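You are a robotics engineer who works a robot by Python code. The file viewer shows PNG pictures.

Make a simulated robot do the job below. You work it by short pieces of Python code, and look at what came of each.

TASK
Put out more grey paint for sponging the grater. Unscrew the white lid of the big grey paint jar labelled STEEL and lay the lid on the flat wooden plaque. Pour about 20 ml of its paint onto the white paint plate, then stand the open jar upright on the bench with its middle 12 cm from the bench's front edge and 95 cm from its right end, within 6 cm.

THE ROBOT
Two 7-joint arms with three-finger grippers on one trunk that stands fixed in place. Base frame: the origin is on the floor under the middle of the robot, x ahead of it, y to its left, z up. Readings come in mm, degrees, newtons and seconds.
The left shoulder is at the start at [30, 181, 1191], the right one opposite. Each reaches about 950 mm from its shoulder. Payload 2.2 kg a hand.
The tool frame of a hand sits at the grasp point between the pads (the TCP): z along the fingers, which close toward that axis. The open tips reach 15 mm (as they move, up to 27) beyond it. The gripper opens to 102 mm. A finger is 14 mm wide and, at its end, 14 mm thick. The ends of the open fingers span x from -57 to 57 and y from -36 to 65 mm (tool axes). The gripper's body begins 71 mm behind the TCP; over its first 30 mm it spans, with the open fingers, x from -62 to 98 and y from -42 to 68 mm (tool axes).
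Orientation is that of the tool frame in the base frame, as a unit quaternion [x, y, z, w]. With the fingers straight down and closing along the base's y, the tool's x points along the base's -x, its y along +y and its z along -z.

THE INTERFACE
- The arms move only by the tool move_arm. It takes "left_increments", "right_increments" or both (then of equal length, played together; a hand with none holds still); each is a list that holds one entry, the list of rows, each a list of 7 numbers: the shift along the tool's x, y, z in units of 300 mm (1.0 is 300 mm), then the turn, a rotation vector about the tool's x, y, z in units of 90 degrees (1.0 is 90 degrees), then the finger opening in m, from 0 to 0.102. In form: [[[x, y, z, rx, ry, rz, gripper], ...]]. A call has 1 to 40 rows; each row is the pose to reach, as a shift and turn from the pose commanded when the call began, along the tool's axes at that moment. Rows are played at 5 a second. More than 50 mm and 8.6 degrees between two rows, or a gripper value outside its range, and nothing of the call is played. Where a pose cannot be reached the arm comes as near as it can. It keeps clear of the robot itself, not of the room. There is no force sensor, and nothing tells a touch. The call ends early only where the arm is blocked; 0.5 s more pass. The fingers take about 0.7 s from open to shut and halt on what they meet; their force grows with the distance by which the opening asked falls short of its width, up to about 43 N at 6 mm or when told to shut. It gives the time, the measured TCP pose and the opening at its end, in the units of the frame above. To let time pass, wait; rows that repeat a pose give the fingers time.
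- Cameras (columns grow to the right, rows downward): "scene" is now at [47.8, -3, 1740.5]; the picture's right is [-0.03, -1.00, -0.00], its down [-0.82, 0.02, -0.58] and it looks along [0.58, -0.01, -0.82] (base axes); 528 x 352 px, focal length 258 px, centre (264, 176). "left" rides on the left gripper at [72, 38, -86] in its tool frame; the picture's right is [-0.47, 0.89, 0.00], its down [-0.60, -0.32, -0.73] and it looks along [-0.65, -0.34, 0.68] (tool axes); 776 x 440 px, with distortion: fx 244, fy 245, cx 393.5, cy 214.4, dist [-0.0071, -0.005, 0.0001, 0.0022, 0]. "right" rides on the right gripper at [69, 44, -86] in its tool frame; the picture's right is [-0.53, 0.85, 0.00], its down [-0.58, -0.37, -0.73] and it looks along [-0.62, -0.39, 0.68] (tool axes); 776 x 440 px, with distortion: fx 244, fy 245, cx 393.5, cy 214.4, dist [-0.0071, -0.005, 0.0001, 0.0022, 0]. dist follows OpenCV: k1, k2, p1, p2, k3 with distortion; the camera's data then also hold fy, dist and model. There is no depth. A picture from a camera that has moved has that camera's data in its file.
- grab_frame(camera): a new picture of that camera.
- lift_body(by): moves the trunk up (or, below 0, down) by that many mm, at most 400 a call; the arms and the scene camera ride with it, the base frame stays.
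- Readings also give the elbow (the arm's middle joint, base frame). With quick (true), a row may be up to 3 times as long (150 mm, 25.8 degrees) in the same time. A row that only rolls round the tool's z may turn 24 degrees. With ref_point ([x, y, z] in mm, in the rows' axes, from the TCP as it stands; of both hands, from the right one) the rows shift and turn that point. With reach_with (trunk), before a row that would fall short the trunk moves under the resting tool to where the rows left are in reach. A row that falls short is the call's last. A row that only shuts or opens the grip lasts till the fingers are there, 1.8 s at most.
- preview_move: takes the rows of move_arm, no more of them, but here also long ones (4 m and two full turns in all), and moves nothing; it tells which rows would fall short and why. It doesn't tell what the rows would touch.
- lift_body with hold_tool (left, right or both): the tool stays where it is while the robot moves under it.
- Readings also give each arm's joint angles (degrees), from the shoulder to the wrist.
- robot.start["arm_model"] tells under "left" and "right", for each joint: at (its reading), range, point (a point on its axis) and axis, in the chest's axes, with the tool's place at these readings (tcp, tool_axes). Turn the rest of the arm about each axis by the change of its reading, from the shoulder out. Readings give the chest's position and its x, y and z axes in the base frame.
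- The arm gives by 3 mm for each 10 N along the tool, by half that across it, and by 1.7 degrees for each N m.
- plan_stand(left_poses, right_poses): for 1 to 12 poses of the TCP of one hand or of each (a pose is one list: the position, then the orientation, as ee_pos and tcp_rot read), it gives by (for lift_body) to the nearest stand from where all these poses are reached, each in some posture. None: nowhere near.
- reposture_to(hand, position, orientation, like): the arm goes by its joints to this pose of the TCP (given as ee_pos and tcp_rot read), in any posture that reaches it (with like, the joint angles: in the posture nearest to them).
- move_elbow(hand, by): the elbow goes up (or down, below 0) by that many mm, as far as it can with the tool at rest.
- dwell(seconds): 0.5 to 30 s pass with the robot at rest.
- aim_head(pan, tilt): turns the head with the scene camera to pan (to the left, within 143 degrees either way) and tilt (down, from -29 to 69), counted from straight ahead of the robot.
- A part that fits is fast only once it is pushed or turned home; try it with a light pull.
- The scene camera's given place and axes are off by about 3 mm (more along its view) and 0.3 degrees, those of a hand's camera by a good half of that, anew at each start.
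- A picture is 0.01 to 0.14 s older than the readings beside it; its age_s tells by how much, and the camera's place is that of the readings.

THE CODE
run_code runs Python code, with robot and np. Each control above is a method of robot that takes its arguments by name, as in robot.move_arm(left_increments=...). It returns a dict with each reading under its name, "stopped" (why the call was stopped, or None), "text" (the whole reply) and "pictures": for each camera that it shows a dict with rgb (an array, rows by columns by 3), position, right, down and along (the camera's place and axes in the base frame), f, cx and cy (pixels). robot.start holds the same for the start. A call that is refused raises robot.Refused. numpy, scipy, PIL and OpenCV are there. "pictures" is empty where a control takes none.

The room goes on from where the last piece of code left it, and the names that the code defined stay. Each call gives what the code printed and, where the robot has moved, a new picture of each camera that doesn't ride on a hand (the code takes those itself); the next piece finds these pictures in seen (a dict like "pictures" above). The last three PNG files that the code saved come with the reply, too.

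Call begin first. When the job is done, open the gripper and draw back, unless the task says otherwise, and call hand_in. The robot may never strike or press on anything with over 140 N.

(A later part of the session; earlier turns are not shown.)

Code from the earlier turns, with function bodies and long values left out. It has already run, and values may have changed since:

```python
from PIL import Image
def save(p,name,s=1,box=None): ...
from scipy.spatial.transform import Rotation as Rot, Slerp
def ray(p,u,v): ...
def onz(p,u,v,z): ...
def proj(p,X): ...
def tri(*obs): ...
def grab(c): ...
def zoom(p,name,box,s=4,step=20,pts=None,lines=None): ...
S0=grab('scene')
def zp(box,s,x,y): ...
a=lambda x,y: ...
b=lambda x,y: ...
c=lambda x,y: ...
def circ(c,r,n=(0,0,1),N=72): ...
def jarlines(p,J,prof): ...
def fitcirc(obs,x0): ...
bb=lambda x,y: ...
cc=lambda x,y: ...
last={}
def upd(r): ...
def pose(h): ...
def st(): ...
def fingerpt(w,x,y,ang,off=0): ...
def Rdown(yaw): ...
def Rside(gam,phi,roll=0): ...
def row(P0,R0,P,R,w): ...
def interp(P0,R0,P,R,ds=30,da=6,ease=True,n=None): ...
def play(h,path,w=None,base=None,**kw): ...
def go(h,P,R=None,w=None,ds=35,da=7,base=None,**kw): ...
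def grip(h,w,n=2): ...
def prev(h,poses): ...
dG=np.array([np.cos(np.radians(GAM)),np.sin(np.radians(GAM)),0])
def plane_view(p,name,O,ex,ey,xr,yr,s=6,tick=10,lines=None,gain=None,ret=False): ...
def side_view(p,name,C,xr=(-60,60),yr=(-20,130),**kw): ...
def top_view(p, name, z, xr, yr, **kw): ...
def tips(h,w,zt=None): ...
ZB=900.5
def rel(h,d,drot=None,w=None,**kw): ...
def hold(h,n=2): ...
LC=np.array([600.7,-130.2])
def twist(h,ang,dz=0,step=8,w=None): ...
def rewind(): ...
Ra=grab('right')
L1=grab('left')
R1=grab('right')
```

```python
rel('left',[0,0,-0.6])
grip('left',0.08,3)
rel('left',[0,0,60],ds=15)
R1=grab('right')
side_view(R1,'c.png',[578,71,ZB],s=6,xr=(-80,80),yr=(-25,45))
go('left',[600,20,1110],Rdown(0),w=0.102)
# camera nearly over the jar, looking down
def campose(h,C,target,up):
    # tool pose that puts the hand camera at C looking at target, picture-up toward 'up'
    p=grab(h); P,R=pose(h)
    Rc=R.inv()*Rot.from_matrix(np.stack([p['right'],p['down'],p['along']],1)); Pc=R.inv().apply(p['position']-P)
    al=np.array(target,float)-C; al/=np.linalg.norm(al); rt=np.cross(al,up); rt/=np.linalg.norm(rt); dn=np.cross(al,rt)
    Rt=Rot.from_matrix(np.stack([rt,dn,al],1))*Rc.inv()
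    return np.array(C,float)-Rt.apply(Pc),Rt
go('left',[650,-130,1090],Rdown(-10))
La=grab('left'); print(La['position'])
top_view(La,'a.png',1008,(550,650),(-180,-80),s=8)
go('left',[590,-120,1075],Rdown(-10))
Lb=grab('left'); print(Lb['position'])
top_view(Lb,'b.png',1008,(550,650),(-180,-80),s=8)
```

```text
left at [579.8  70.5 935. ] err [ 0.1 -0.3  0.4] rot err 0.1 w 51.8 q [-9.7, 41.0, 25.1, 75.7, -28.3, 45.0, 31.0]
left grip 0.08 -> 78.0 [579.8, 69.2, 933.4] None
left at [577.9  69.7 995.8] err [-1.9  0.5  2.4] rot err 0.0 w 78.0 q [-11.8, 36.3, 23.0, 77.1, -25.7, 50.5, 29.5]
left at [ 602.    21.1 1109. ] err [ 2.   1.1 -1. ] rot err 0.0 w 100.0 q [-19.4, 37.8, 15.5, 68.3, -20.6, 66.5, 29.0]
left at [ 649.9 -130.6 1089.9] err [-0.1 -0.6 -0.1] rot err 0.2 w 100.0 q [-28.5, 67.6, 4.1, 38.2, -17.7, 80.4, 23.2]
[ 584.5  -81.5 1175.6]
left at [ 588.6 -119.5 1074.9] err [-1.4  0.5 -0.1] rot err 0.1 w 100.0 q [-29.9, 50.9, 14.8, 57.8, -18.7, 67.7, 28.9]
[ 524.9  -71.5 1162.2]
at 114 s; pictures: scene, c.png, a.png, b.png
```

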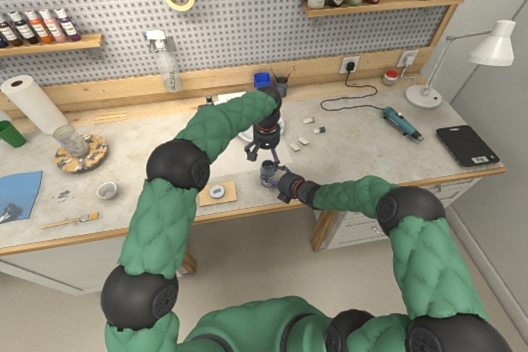

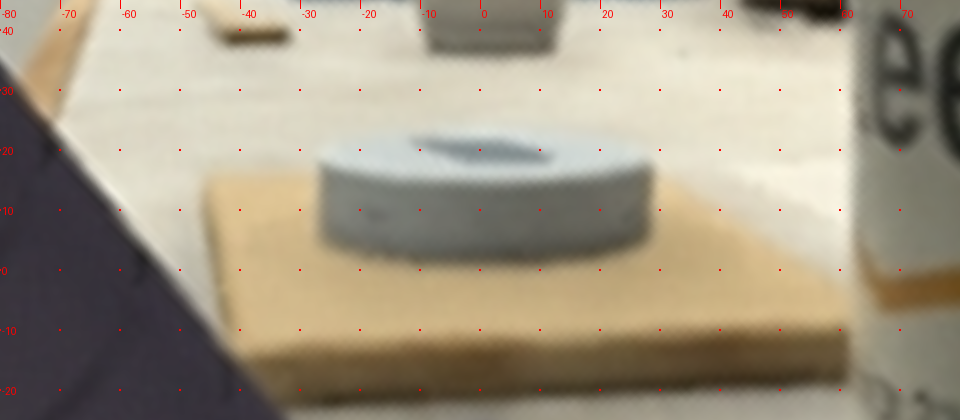

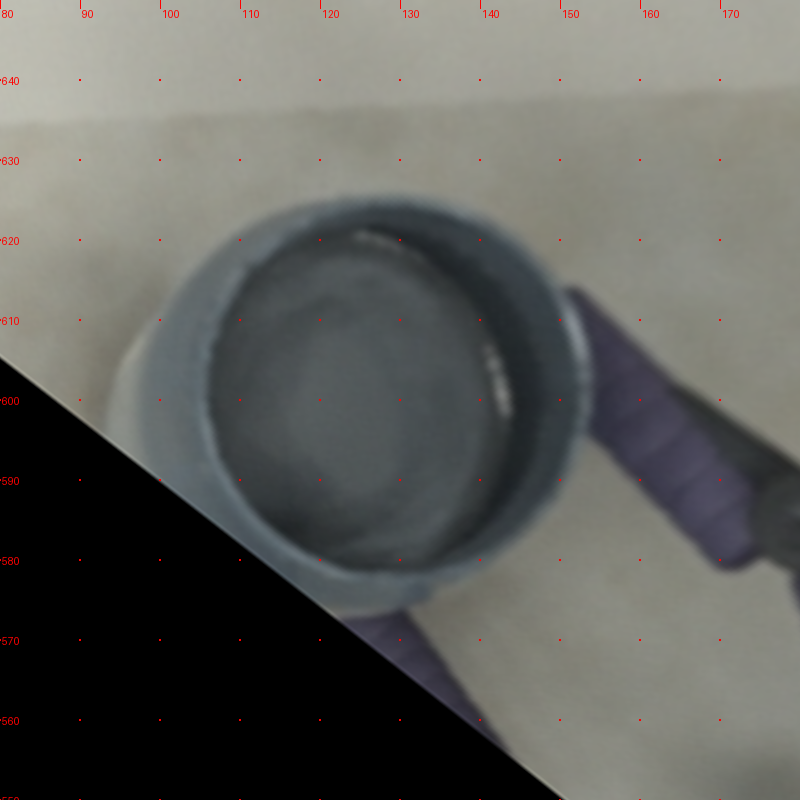

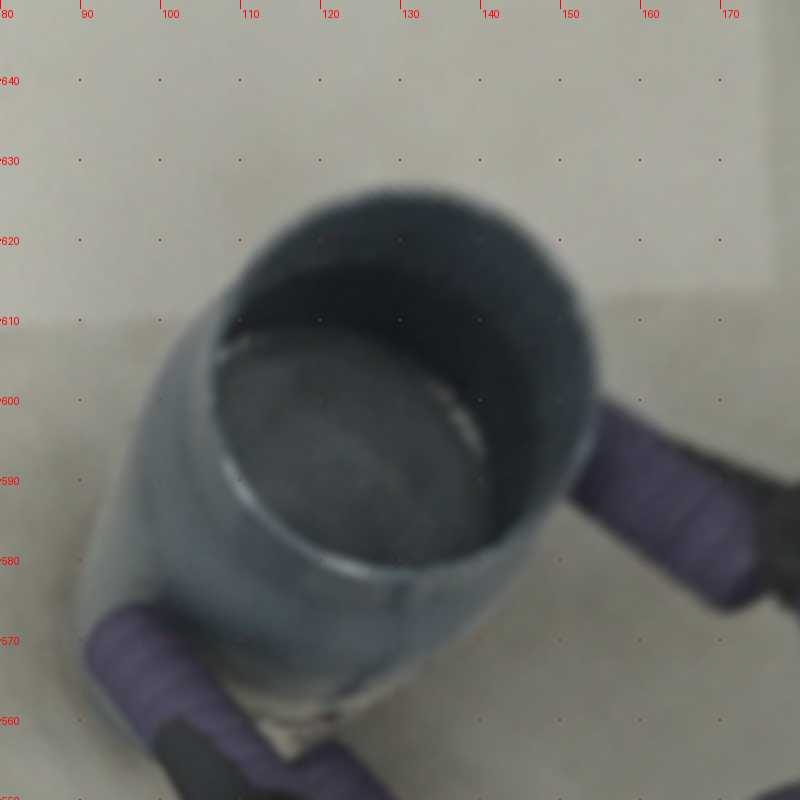

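```python
go('left',[560,150,1120],Rdown(0))
Rj0=grab('right')
grip('right',0.086,3)
rel('right',-45*dG+[0,0,6],ds=10)
Rj1=grab('right')
rel('right',-30*dG+[0,0,15],ds=15)
Rj2=grab('right')
side_view(Rj1,'a.png',[601.5,-130.5,ZB],s=7,xr=(-50,50),yr=(-25,125))
side_view(Rj2,'b.png',[601.5,-130.5,ZB],s=7,xr=(-50,50),yr=(-25,125))
print(Rj1['position'],Rj2['position'])
rel('right',[0,0,130])
GP=15
def Rpour(tau,g=None): return Rside(GP if g is None else g,90-tau,180)
prev('right',[([540,-170,1130],Rside(25,60,90)),([601.5,-130.5,1100],Rpour(0))])
```

```text
left at [ 562.9  149.6 1119.5] err [ 2.9 -0.4 -0.5] rot err 0.6 w 100.0 q [-8.7, 22.3, 19.4, 80.7, -22.2, 62.6, 19.5]
right grip 0.086 -> 83.3 [571.0, -145.0, 963.7] None
right at [ 533.1 -168.   969.3] err [ 1.07 -0.5  -0.4 ] rot err 0.1 w 83.3 q [19.6, -13.1, 84.0, 79.9, -62.3, -32.1, -78.9]
right at [ 508.3 -182.9  982.9] err [ 1.18  0.1  -1.4 ] rot err 0.0 w 83.3 q [22.7, -18.2, 82.0, 87.0, -66.0, -33.4, -77.6]
[ 483.3 -274.8  973.6] [ 456.9 -291.5  987.6]
right at [ 507.4 -182.2 1114.1] err [-0.9  0.7  1.2] rot err 0.2 w 83.3 q [15.0, -25.5, 60.3, 104.0, -77.4, -25.3, -57.3]
right hand would fall short: row 2 (row 2: joint 3, 7 at its end (1 is at the shoulder); short by 42.0 mm and 139.0 degrees; another posture of the arm reaches the last pose; with reach_with the robot looks for a place from which the rows are in reach)
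at 126 s; pictures: scene, a.png, b.png
```

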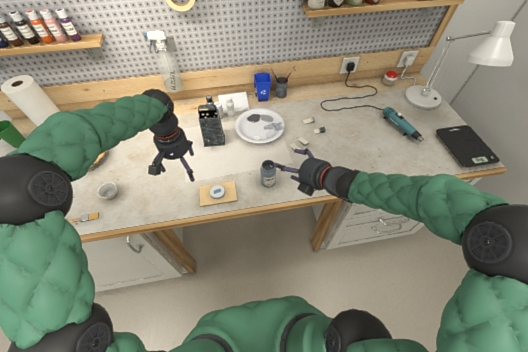

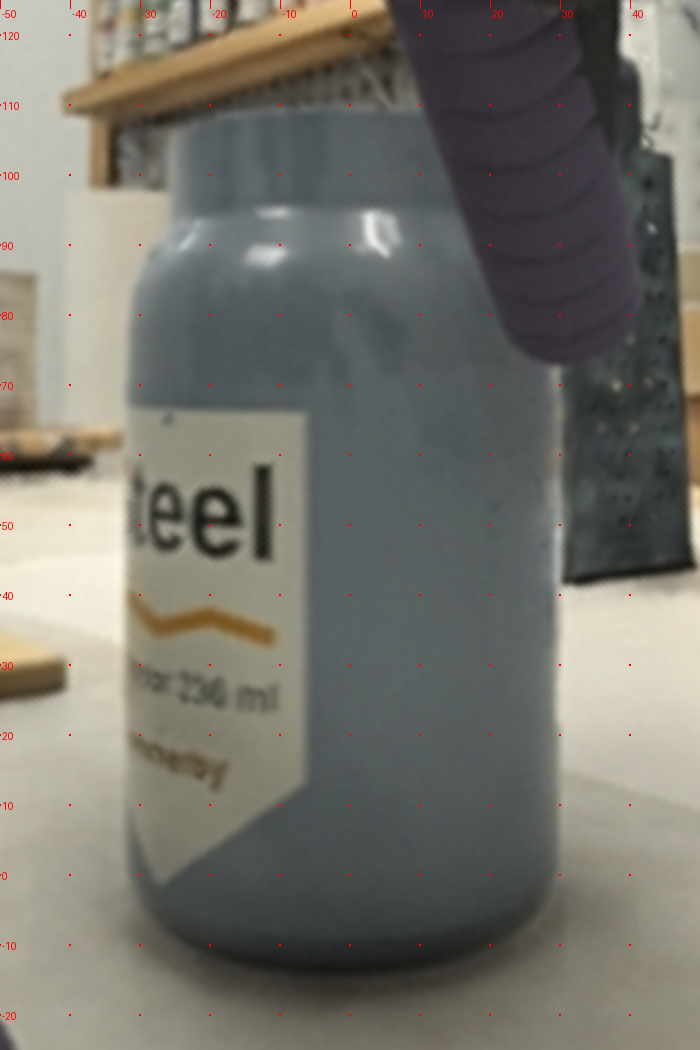

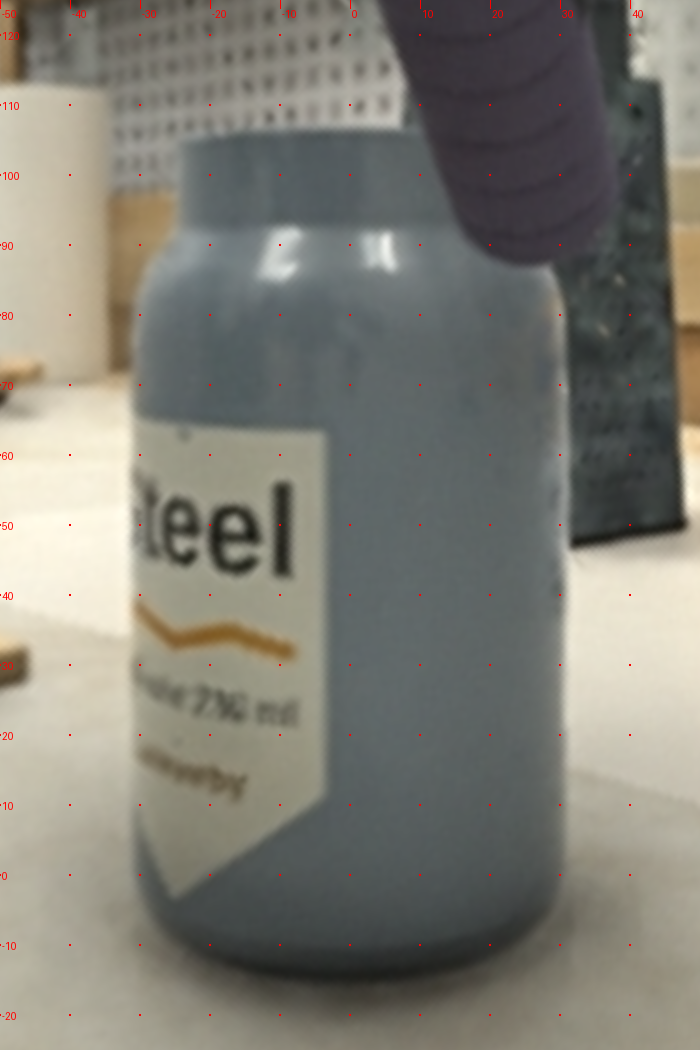

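```python
J=np.array([601.3,-130.5])
go('right',[560,-170,1130],Rdown(0),w=0.102)
go('right',[*J,1110],Rpour(0))
Ra=grab('right'); print(Ra['position'])
top_view(Ra,'a.png',1006,(560,640),(-170,-90),s=10)
go('right',[*J,1050],Rpour(0))
Rb=grab('right'); print(Rb['position'])
top_view(Rb,'b.png',1006,(560,640),(-170,-90),s=10)
zoom(Rb,'c.png',(150,0,650,400),2.4,50)
```

```text
right at [ 559.6 -170.4 1131.3] err [-0.4 -0.4  1.3] rot err 0.0 w 99.6 q [-7.3, 2.1, 62.1, 46.0, -20.7, 73.3, 13.8]
right at [ 601.6 -131.  1109.9] err [ 0.3 -0.5 -0.1] rot err 0.6 w 99.6 q [-9.9, 14.0, 61.5, 33.0, -20.7, 75.8, 90.3]
[ 625.1  -51.6 1193.7]
right at [ 602.1 -130.  1049.4] err [ 0.8  0.5 -0.6] rot err 0.3 w 99.6 q [-7.7, 16.2, 64.5, 34.2, -21.1, 69.2, 91.0]
[ 627.1  -51.6 1133.5]
at 137 s; pictures: scene, a.png, b.png, c.png
```

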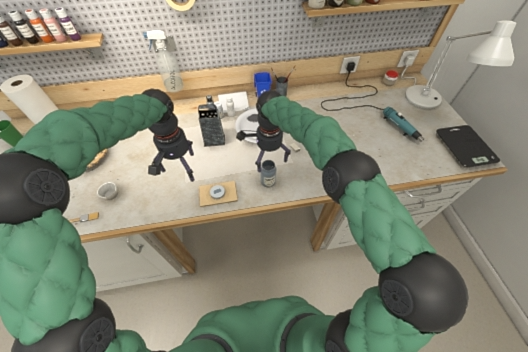

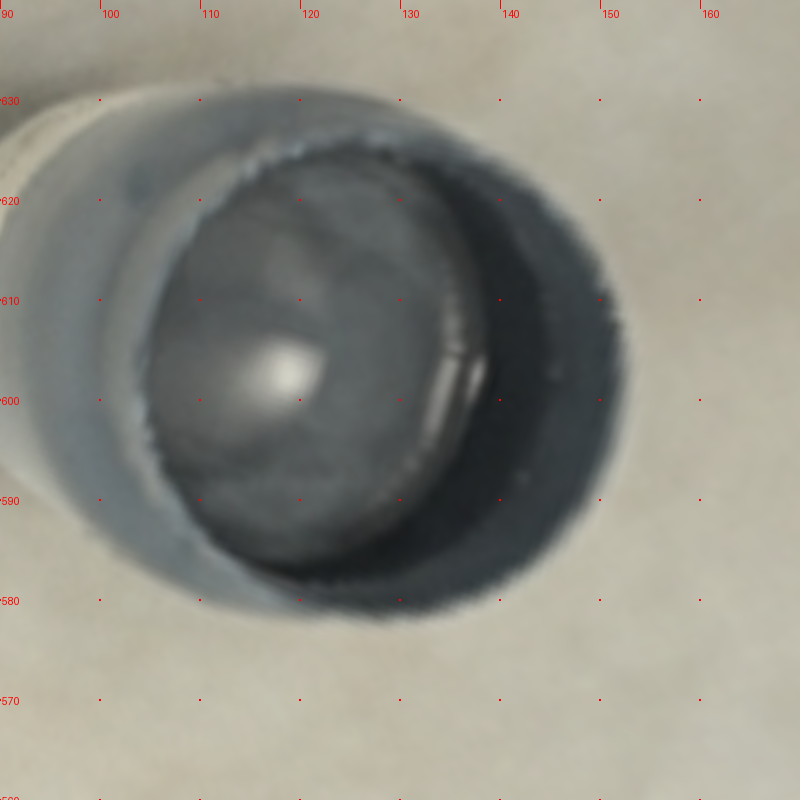

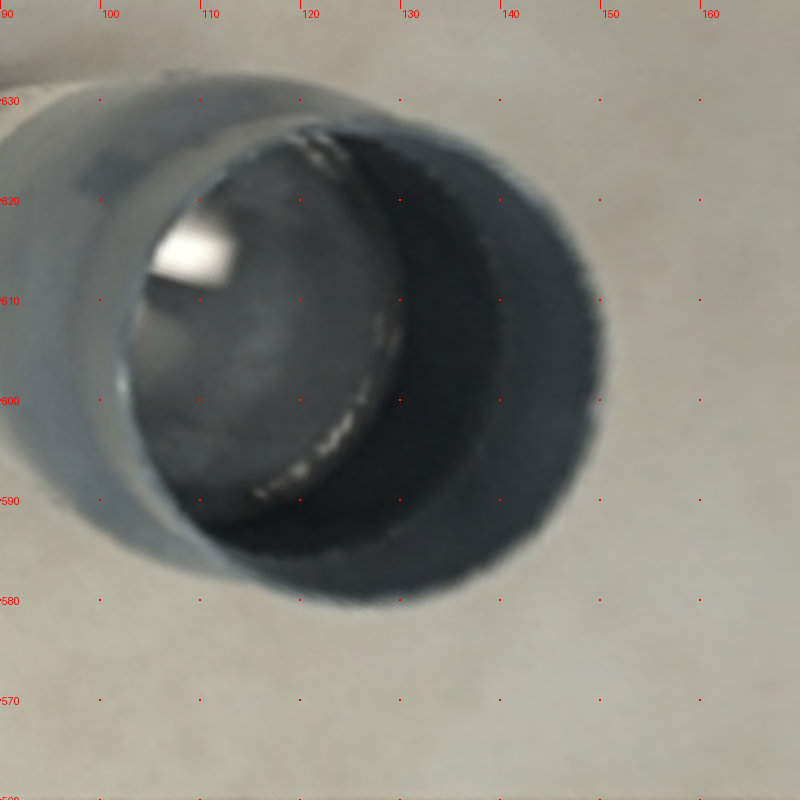

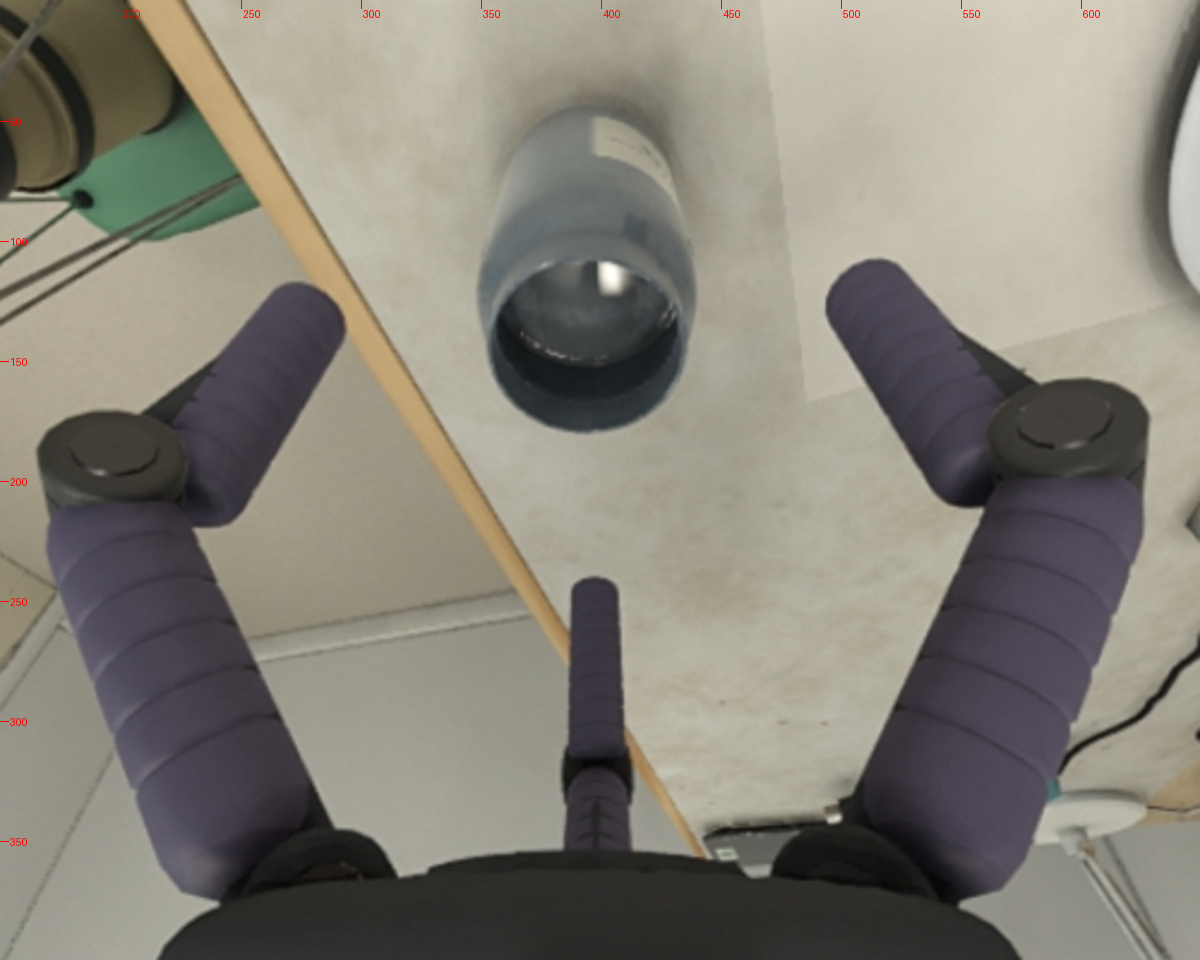

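```python
J=np.array([602.3,-129.0])
go('right',[*J,1010],Rpour(0),ds=15)
go('right',[*J,979],Rpour(0),ds=10)
Rc=grab('right')
top_view(Rc,'a.png',1005.5,(560,640),(-170,-90),s=10)
grip('right',0.07,2)
grip('right',0.045,3)
st()
Rd=grab('right'); PG=pose('right')
top_view(Rd,'b.png',1005.5,(560,640),(-170,-90),s=10)
zoom(Rd,'c.png',(150,0,650,400),2.4,50)
```

```text
right at [ 602.3 -128.3 1008.6] err [ 0.   0.7 -1.4] rot err 0.3 w 99.6 q [-6.4, 18.4, 67.8, 31.8, -21.7, 65.7, 91.1]
right at [ 602.1 -129.8  980.3] err [-0.2 -0.8  1.3] rot err 0.3 w 99.6 q [-5.3, 20.8, 68.4, 31.6, -22.3, 62.8, 91.2]
right grip 0.07 -> 67.6 [601.8, -129.9, 978.7] None
right grip 0.045 -> 56.4 [602.4, -129.3, 980.5] None
left [563.5, 149.9, 1119.6] [0.004, 1.0, -0.002, -0.002] w 100.0 q [-8.7, 24.3, 15.1, 83.8, -22.4, 61.8, 19.8] elb [249.9, 249.6, 1482.2]
right [602.4, -129.3, 980.5] [0.609, 0.793, -0.001, 0.005] w 56.4 q [-5.6, 20.5, 68.7, 31.7, -23.2, 62.7, 92.0] elb [282.1, -204.5, 1337.3]
t 142.0 chest [5.0, -0.1, 1194.9] stopped None
at 142 s; pictures: scene, a.png, b.png, c.png
```

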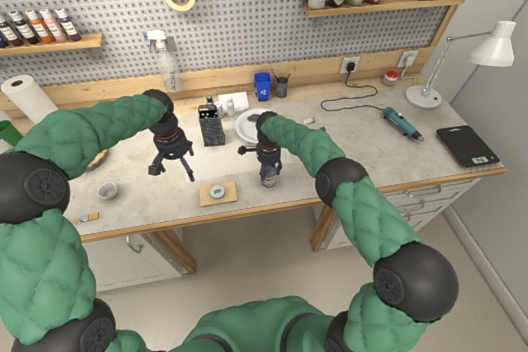

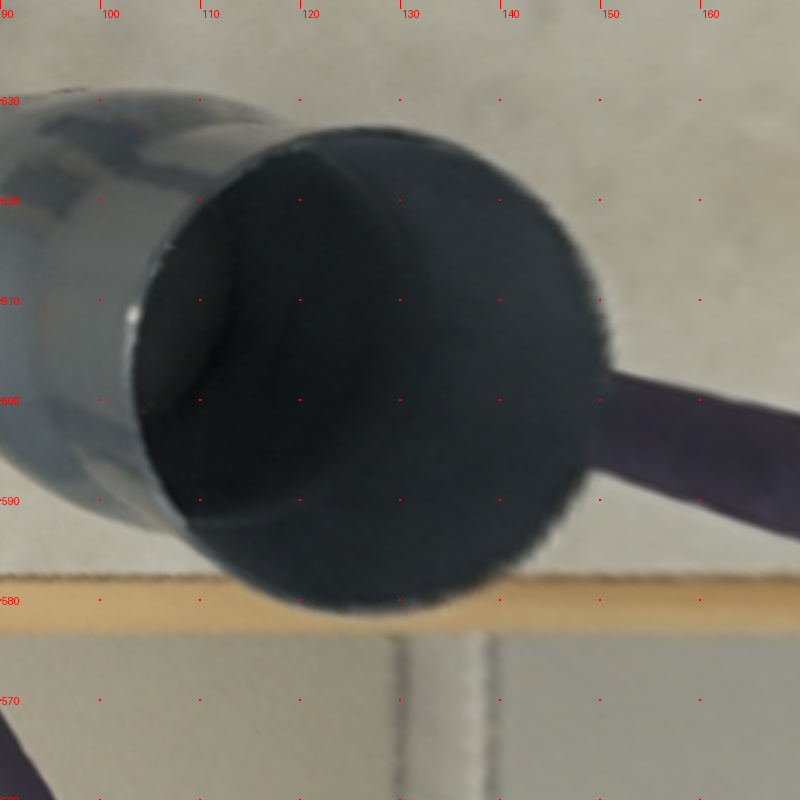

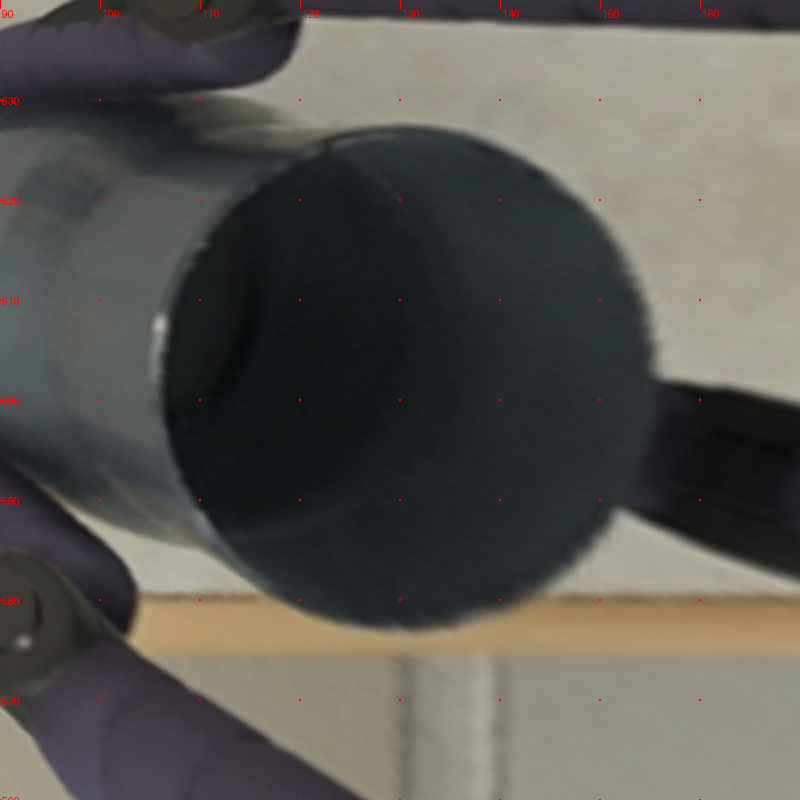

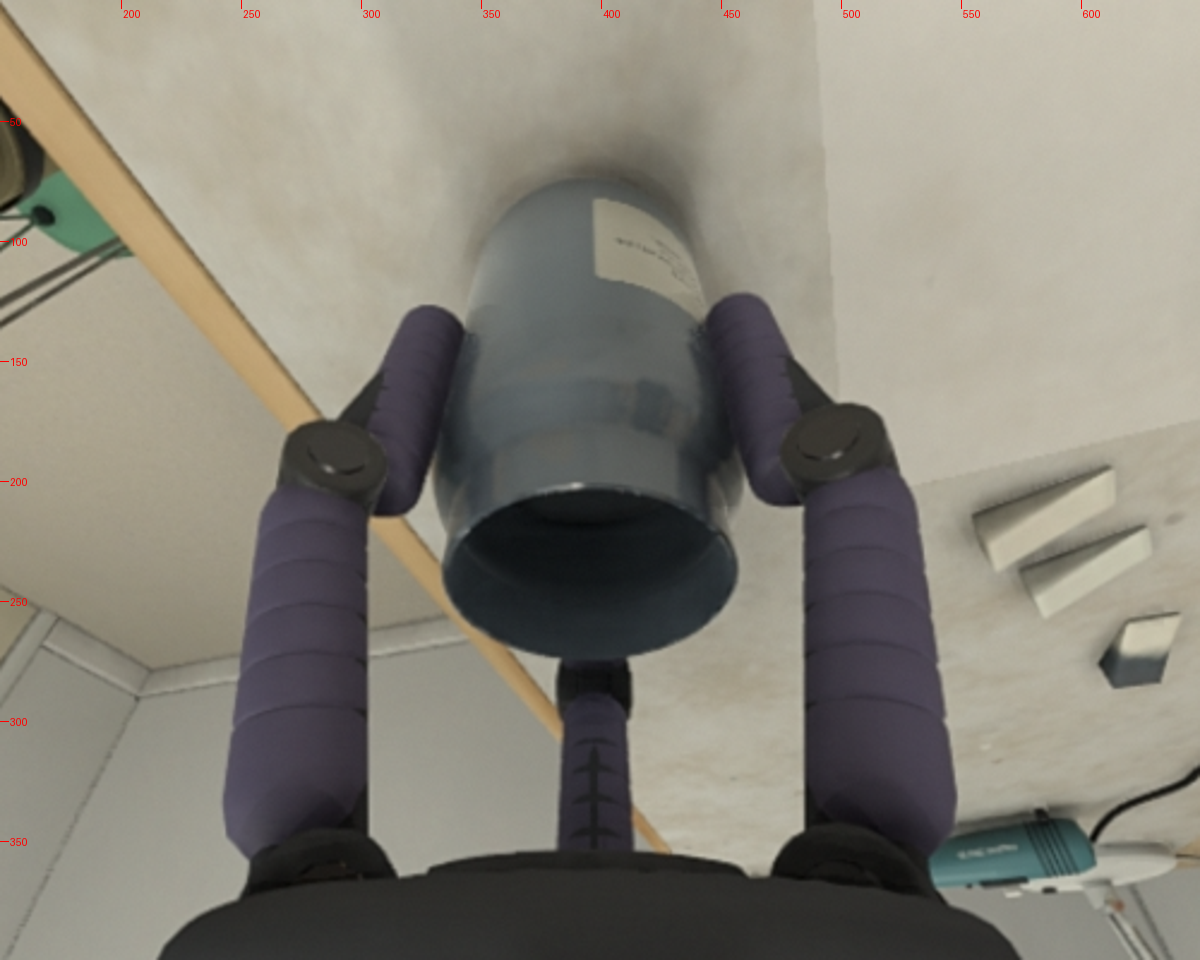

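```python
Pl,Rl=campose('left',np.array([640,110,1150.]),[900,-140,1010],np.array([0,0,-1.]))
print(Pl,Rl.as_matrix())
prev('left',[(Pl,Rl)])
```

```text
[ 718.39   36.74 1101.21] [[-0.92  0.3   0.27]
 [ 0.23  0.94 -0.26]
 [-0.33 -0.17 -0.93]]
every row is in reach
at 142 s; pictures: scene
```

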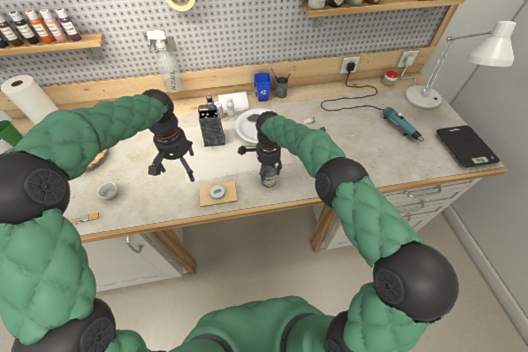

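```python
go('left',Pl,Rl)
Lp0=grab('left')
top_view(Lp0,'a.png',908,(770,1040),(-290,20),s=3.5,tick=20)
top_view(S0,'c.png',908,(770,1100),(-290,130),s=2.5,tick=20)
im=Image.fromarray(Lp0['rgb']).rotate(180).resize((1396,792),Image.LANCZOS); im.save('b.png')
```

```text
left at [ 717.6   36.4 1102.1] err [-0.79 -0.34  0.89] rot err 0.3 w 100.0 q [-11.2, 44.7, 10.8, 61.6, -10.1, 48.4, -1.8]
at 144 s; pictures: scene, a.png, c.png, b.png
```

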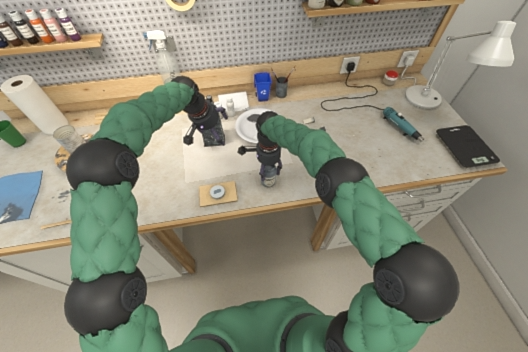

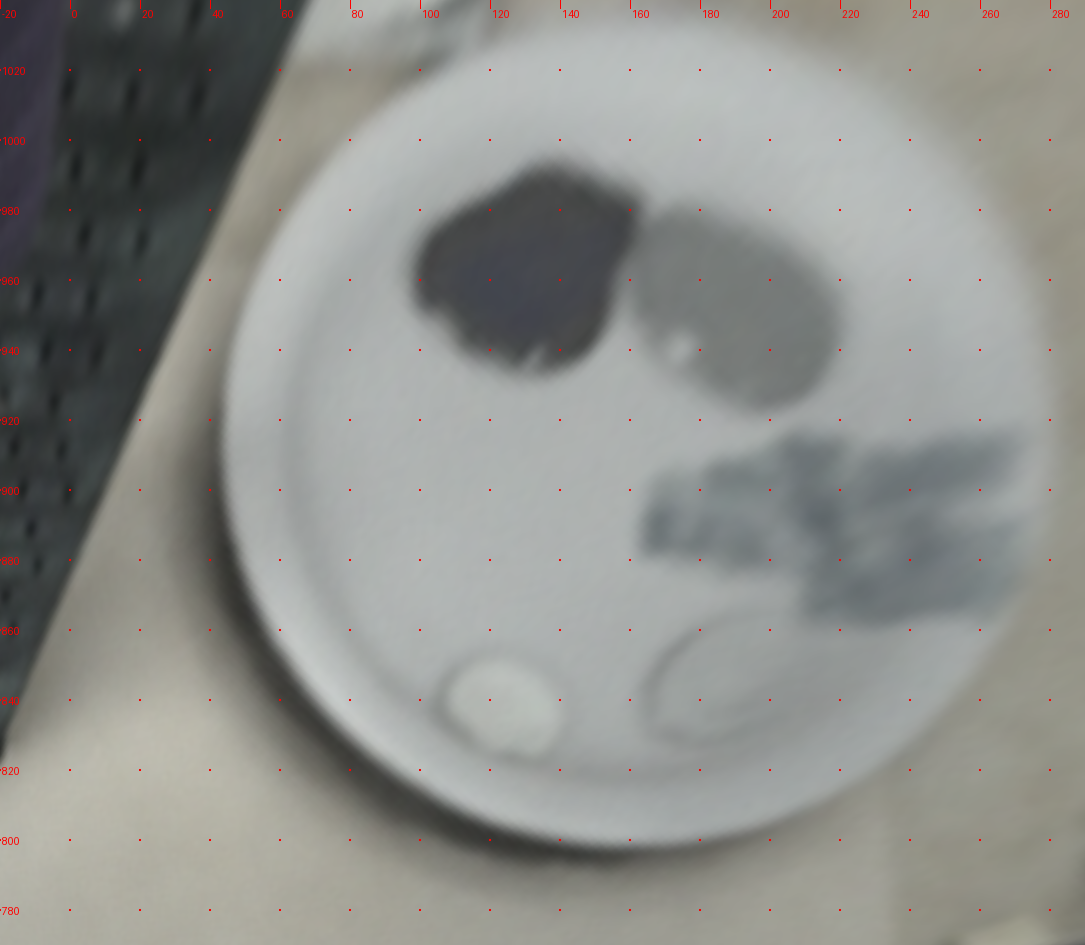

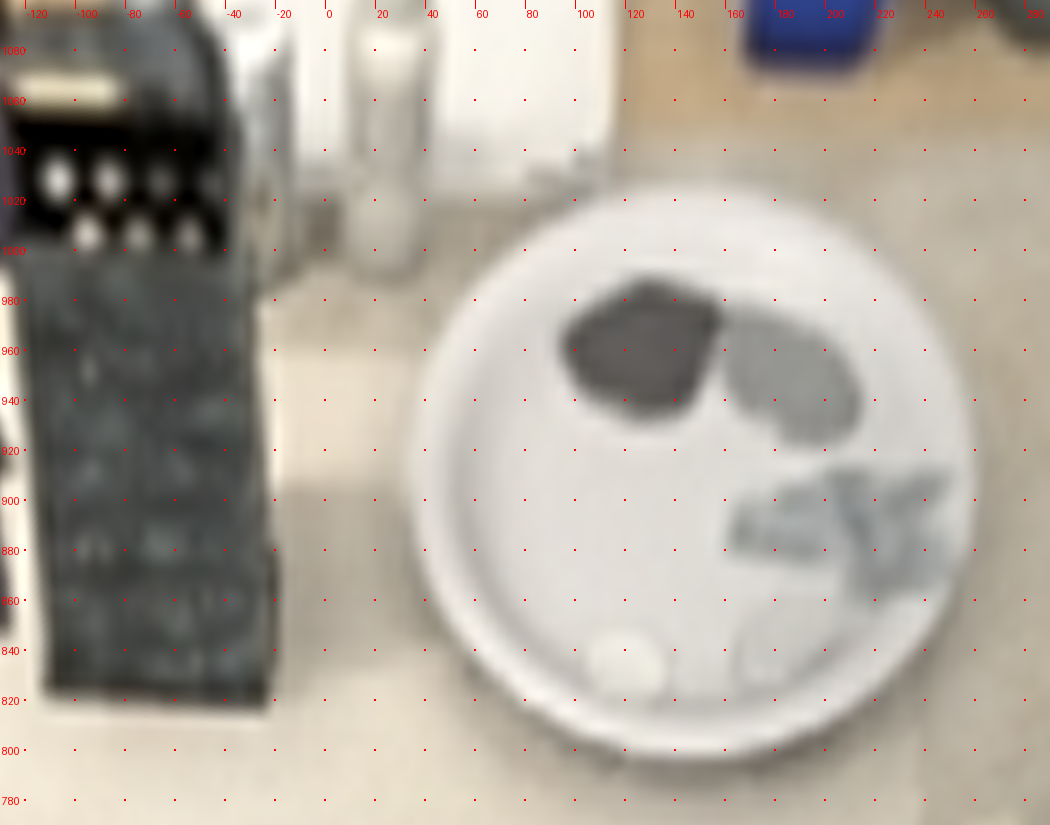

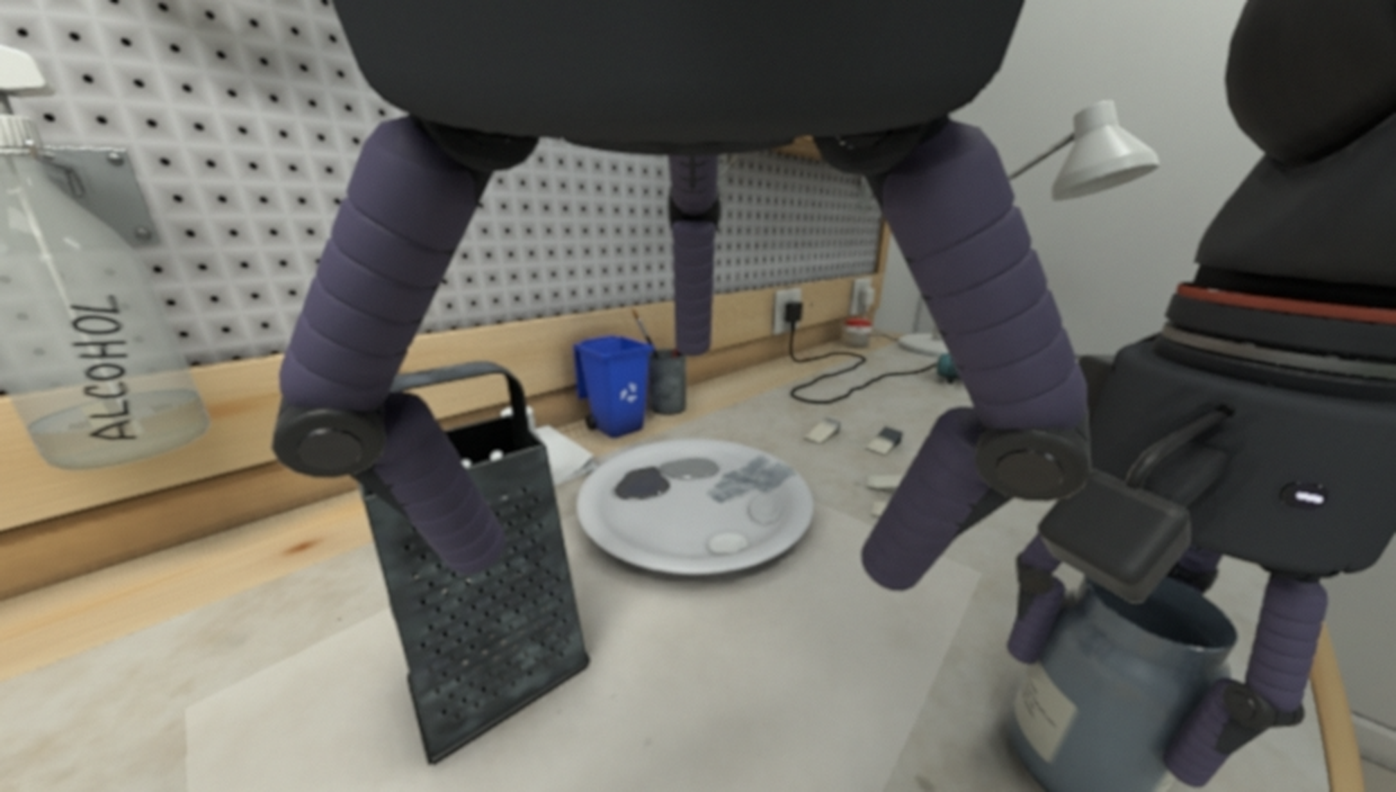

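```python
prof_h=np.array([1.5,3,6,78,83,88,92,93,105.]); prof_r=np.array([25,27.5,29.3,29.3,28.7,26.7,23.6,23.2,23.2])
hh=np.arange(1.5,105,0.1)+.05; rr=np.interp(hh,prof_h,prof_r)
def vol_level(h): return (np.pi*rr**2*0.1)[hh<h].sum()/1000
def cap(tau,head=0):
    t=np.radians(tau); c=105*np.cos(t)-23.2*np.sin(t)+head
    x0=np.clip((hh*np.cos(t)-c)/np.sin(t)/rr,-1,1)
    return ((rr**2*(np.arccos(x0)-x0*np.sqrt(1-x0**2)))*0.1).sum()/1000
V0=vol_level(64.8); print('V0',V0,'full',vol_level(105))
for t in range(50,74,2): print(t,round(cap(t),1),round(V0-cap(t),1),' head 3mm',round(V0-cap(t,3),1))
LIP=np.array([0,-24.,-27.])
GP=8
def ppose(tau,lip): 
    R=Rpour(tau); return np.array(lip,float)-R.apply(LIP),R
def lipz(tau): 
    t=np.radians(tau); return 930+105*np.cos(t)+6.5*np.sin(t)
path=[(PG[0]+[0,0,60],PG[1]),ppose(15,[680,-160,1060]),ppose(35,[790,-150,1040]),ppose(45,[850,-125,lipz(45)]),ppose(52,[878,-118,lipz(52)]),ppose(56,[890,-118,lipz(56)]),ppose(70,[890,-118,lipz(70)])]
prev('right',path)
for P,R in path: print(P,'wrist',P-228*R.apply([0,0,1]),np.linalg.norm(P-228*R.apply([0,0,1])-[31,-181,1196]))
```

```text
V0 169.43888634560506 full 260.2782844488564
50 197.7 -28.3  head 3mm -38.8
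52 192.3 -22.9  head 3mm -33.9
54 186.4 -16.9  head 3mm -28.5
56 179.8 -10.4  head 3mm -22.7
58 172.5 -3.1  head 3mm -16.1
60 164.3 5.1  head 3mm -8.8
62 155.1 14.4  head 3mm -0.5
64 144.7 24.7  head 3mm 8.9
66 133.5 35.9  head 3mm 19.4
68 122.0 47.5  head 3mm 30.7
70 110.4 59.1  head 3mm 42.3
72 98.8 70.6  head 3mm 54.0
every row is in reach
[ 602.4 -129.3 1040.5] wrist [ 600.87 -127.55 1268.49] 576.9423720859587
[ 709.88 -155.8  1040.13] wrist [ 651.44 -164.01 1260.36] 624.0009743709597
[ 824.8  -145.11 1031.65] wrist [ 695.3  -163.31 1218.42] 664.9149021976975
[ 885.71 -119.98 1006.72] wrist [ 726.06 -142.42 1167.94] 696.6953336540046
[ 913.7  -112.98 1002.06] wrist [ 735.78 -137.99 1142.43] 708.1241228912744
[ 925.46 -113.02  998.9 ] wrist [ 738.28 -139.32 1126.4 ] 711.9125160193094
[ 923.25 -113.33  985.34] wrist [ 711.09 -143.14 1063.32] 693.9436318831233
at 144 s; pictures: scene
```

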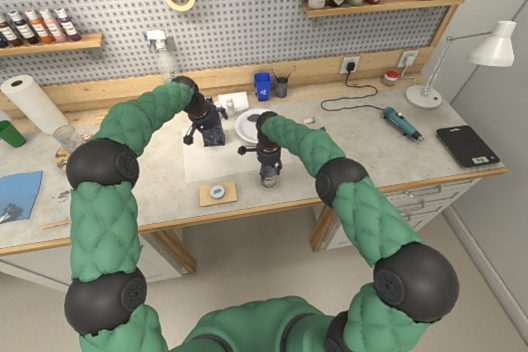

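```python
rel('left',[-10,35,10])
rel('right',[0,0,15],ds=4)
Re=grab('right')
print('image change in jar area',np.abs(Re['rgb'][120:270,345:450].astype(int)-Rd['rgb'][120:270,345:450]).mean(),last['right_grip_width'])
rel('right',[0,0,45],ds=10)
go('right',*ppose(15,[680,-165,1060]),ds=12,da=2.5)
go('right',*ppose(40,[820,-140,1030]),ds=12,da=2.5)
upd(robot.dwell(seconds=1)); st()
R1=grab('right'); L1=grab('left')
zoom(R1,'a.png',(150,0,650,400),2.4,50)
def lview(p,name,box=(230,20,560,260),s=4):
    Image.fromarray(p['rgb']).crop(box).rotate(180).resize(((box[2]-box[0])*s,(box[3]-box[1])*s),Image.BICUBIC).save(name)
lview(L1,'b.png')
```

```text
left at [ 707.    73.3 1111.5] err [-0.6  1.9 -0.6] rot err 0.2 w 100.0 q [-8.6, 40.3, 11.6, 65.3, -9.2, 47.8, -4.9]
right at [ 602.2 -128.9  995.3] err [-0.1  0.7 -0.2] rot err 0.3 w 56.4 q [-6.0, 19.1, 68.2, 32.3, -22.8, 63.9, 91.8]
image change in jar area 14.564783068783068 56.4
right at [ 602.  -130.9 1039.3] err [-0.2 -2.  -1. ] rot err 0.0 w 56.4 q [-7.6, 16.2, 66.0, 33.5, -22.0, 68.1, 91.5]
right at [ 710.3 -161.  1040.1] err [ 0.42 -0.2  -0.03] rot err 0.3 w 56.4 q [-3.2, 28.6, 59.0, 21.3, -21.3, 58.2, 92.1]
right at [ 855.7 -134.8 1024.4] err [ 0.31  0.23 -0.34] rot err 0.3 w 56.4 q [-2.4, 52.9, 36.1, 20.0, -22.3, 33.0, 91.9]
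left [706.8, 72.1, 1111.5] [0.135, 0.972, -0.108, 0.156] w 100.0 q [-8.7, 40.9, 9.7, 66.6, -9.3, 48.0, -4.7] elb [318.7, 221.1, 1428.5]
right [855.6, -134.7, 1024.1] [0.616, 0.711, 0.255, 0.223] w 56.4 q [-2.4, 52.9, 36.1, 20.1, -22.4, 32.9, 91.9] elb [365.7, -192.0, 1270.8]
t 157.1 chest [5.8, -0.5, 1193.8] stopped None
at 157 s; pictures: scene, a.png, b.png
```

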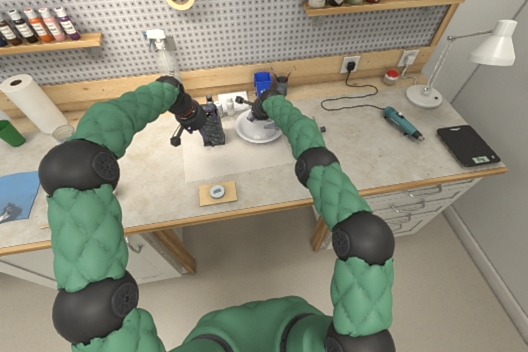

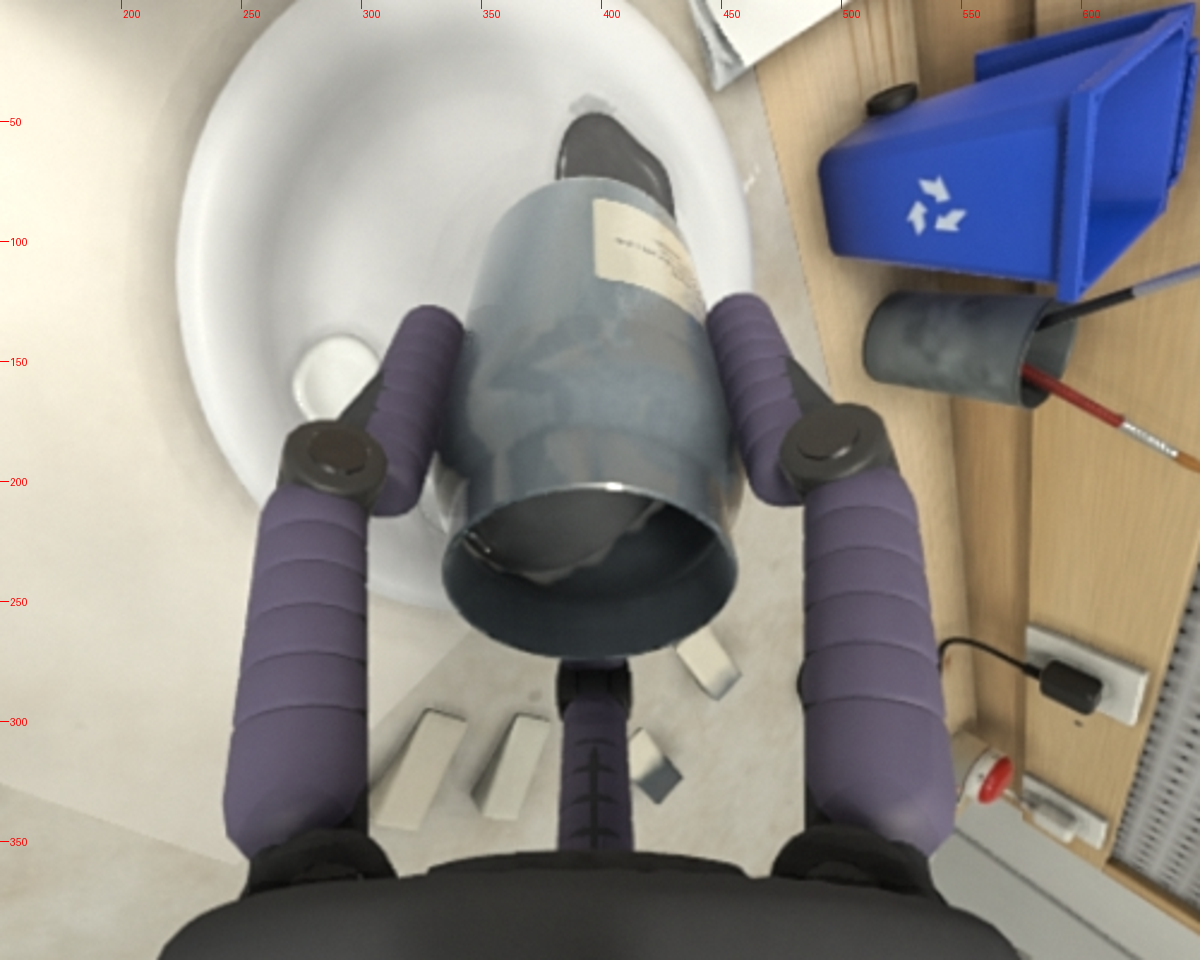

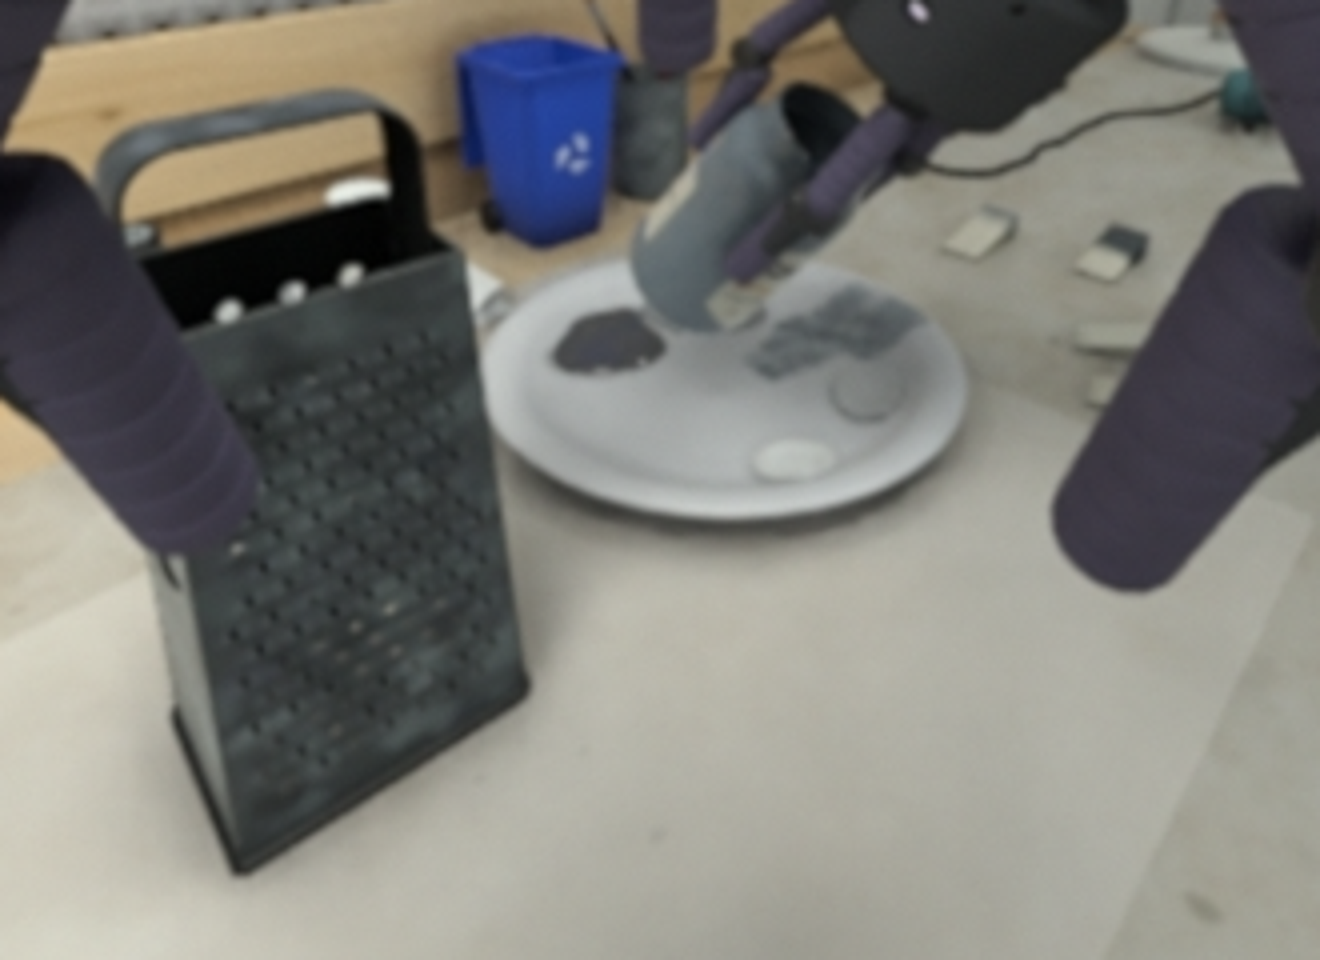

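```python
go('left',Pl+[0,0,-25],Rl)
def tilt_now():
    P,R=pose('right'); return np.degrees(np.arccos(-R.apply([0,0,1])[2]))
def lip_now():
    P,R=pose('right'); return P+R.apply(LIP)
from scipy.optimize import brentq
def edge(V,P,R):
    tau=np.degrees(np.arccos(-R.apply([0,0,1])[2]))
    head=brentq(lambda x:cap(tau,x)-V,-80,40)
    zs=(P+R.apply([0,-23.2,-27]))[2]+head
    out=[]
    for a_ in np.radians(np.arange(130,411,3)):
        Q=P+R.apply(np.stack([rr*np.cos(a_),rr*np.sin(a_),78-hh],1))
        i=np.where(Q[:,2]<zs)[0]
        if len(i): out.append(Q[i[-1]])
    return np.array(out),head
def mouthview(p,name,V,PR=None):
    P,R=PR or pose('right'); e,head=edge(V,P,R)
    q={**p,'rgb':(255*(p['rgb']/255.)**0.6).astype('u1')}
    zoom(q,name,(300,180,480,300),6,0,pts=list(proj(p,e))+list(proj(p,circ(P+R.apply([0,0,-27]),24.2,R.apply([0,0,1]),36))))
    return head
print(mouthview(R1,'c.png',V0))
go('right',*ppose(47,[860,-123,lipz(47)+5]),ds=10,da=2)
go('right',*ppose(53,[885,-118,lipz(53)]),ds=8,da=1.2)
upd(robot.dwell(seconds=2)); print(tilt_now(),lip_now())
R1=grab('right'); L1=grab('left')
print(mouthview(R1,'a.png',V0))
lview(L1,'b.png')
```

```text
left at [ 717.8   35.8 1077.2] err [-0.59 -0.94  0.99] rot err 0.4 w 100.0 q [-10.3, 46.6, 10.0, 62.7, -9.4, 46.5, -3.1]
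-16.017866160342994
right at [ 896.6 -117.2 1012. ] err [0.84 0.77 1.5 ] rot err 0.3 w 56.4 q [-2.4, 64.6, 26.8, 17.5, -22.1, 25.7, 91.6]
right at [ 920.3 -112.8 1002.6] err [-0.36  0.19  1.3 ] rot err 0.2 w 56.4 q [-1.8, 73.0, 18.8, 17.3, -22.8, 19.4, 92.0]
53.120475488636686 [ 884.53 -117.75  999.51]
-4.967110431152909
at 168 s; pictures: scene, c.png, a.png, b.png
```

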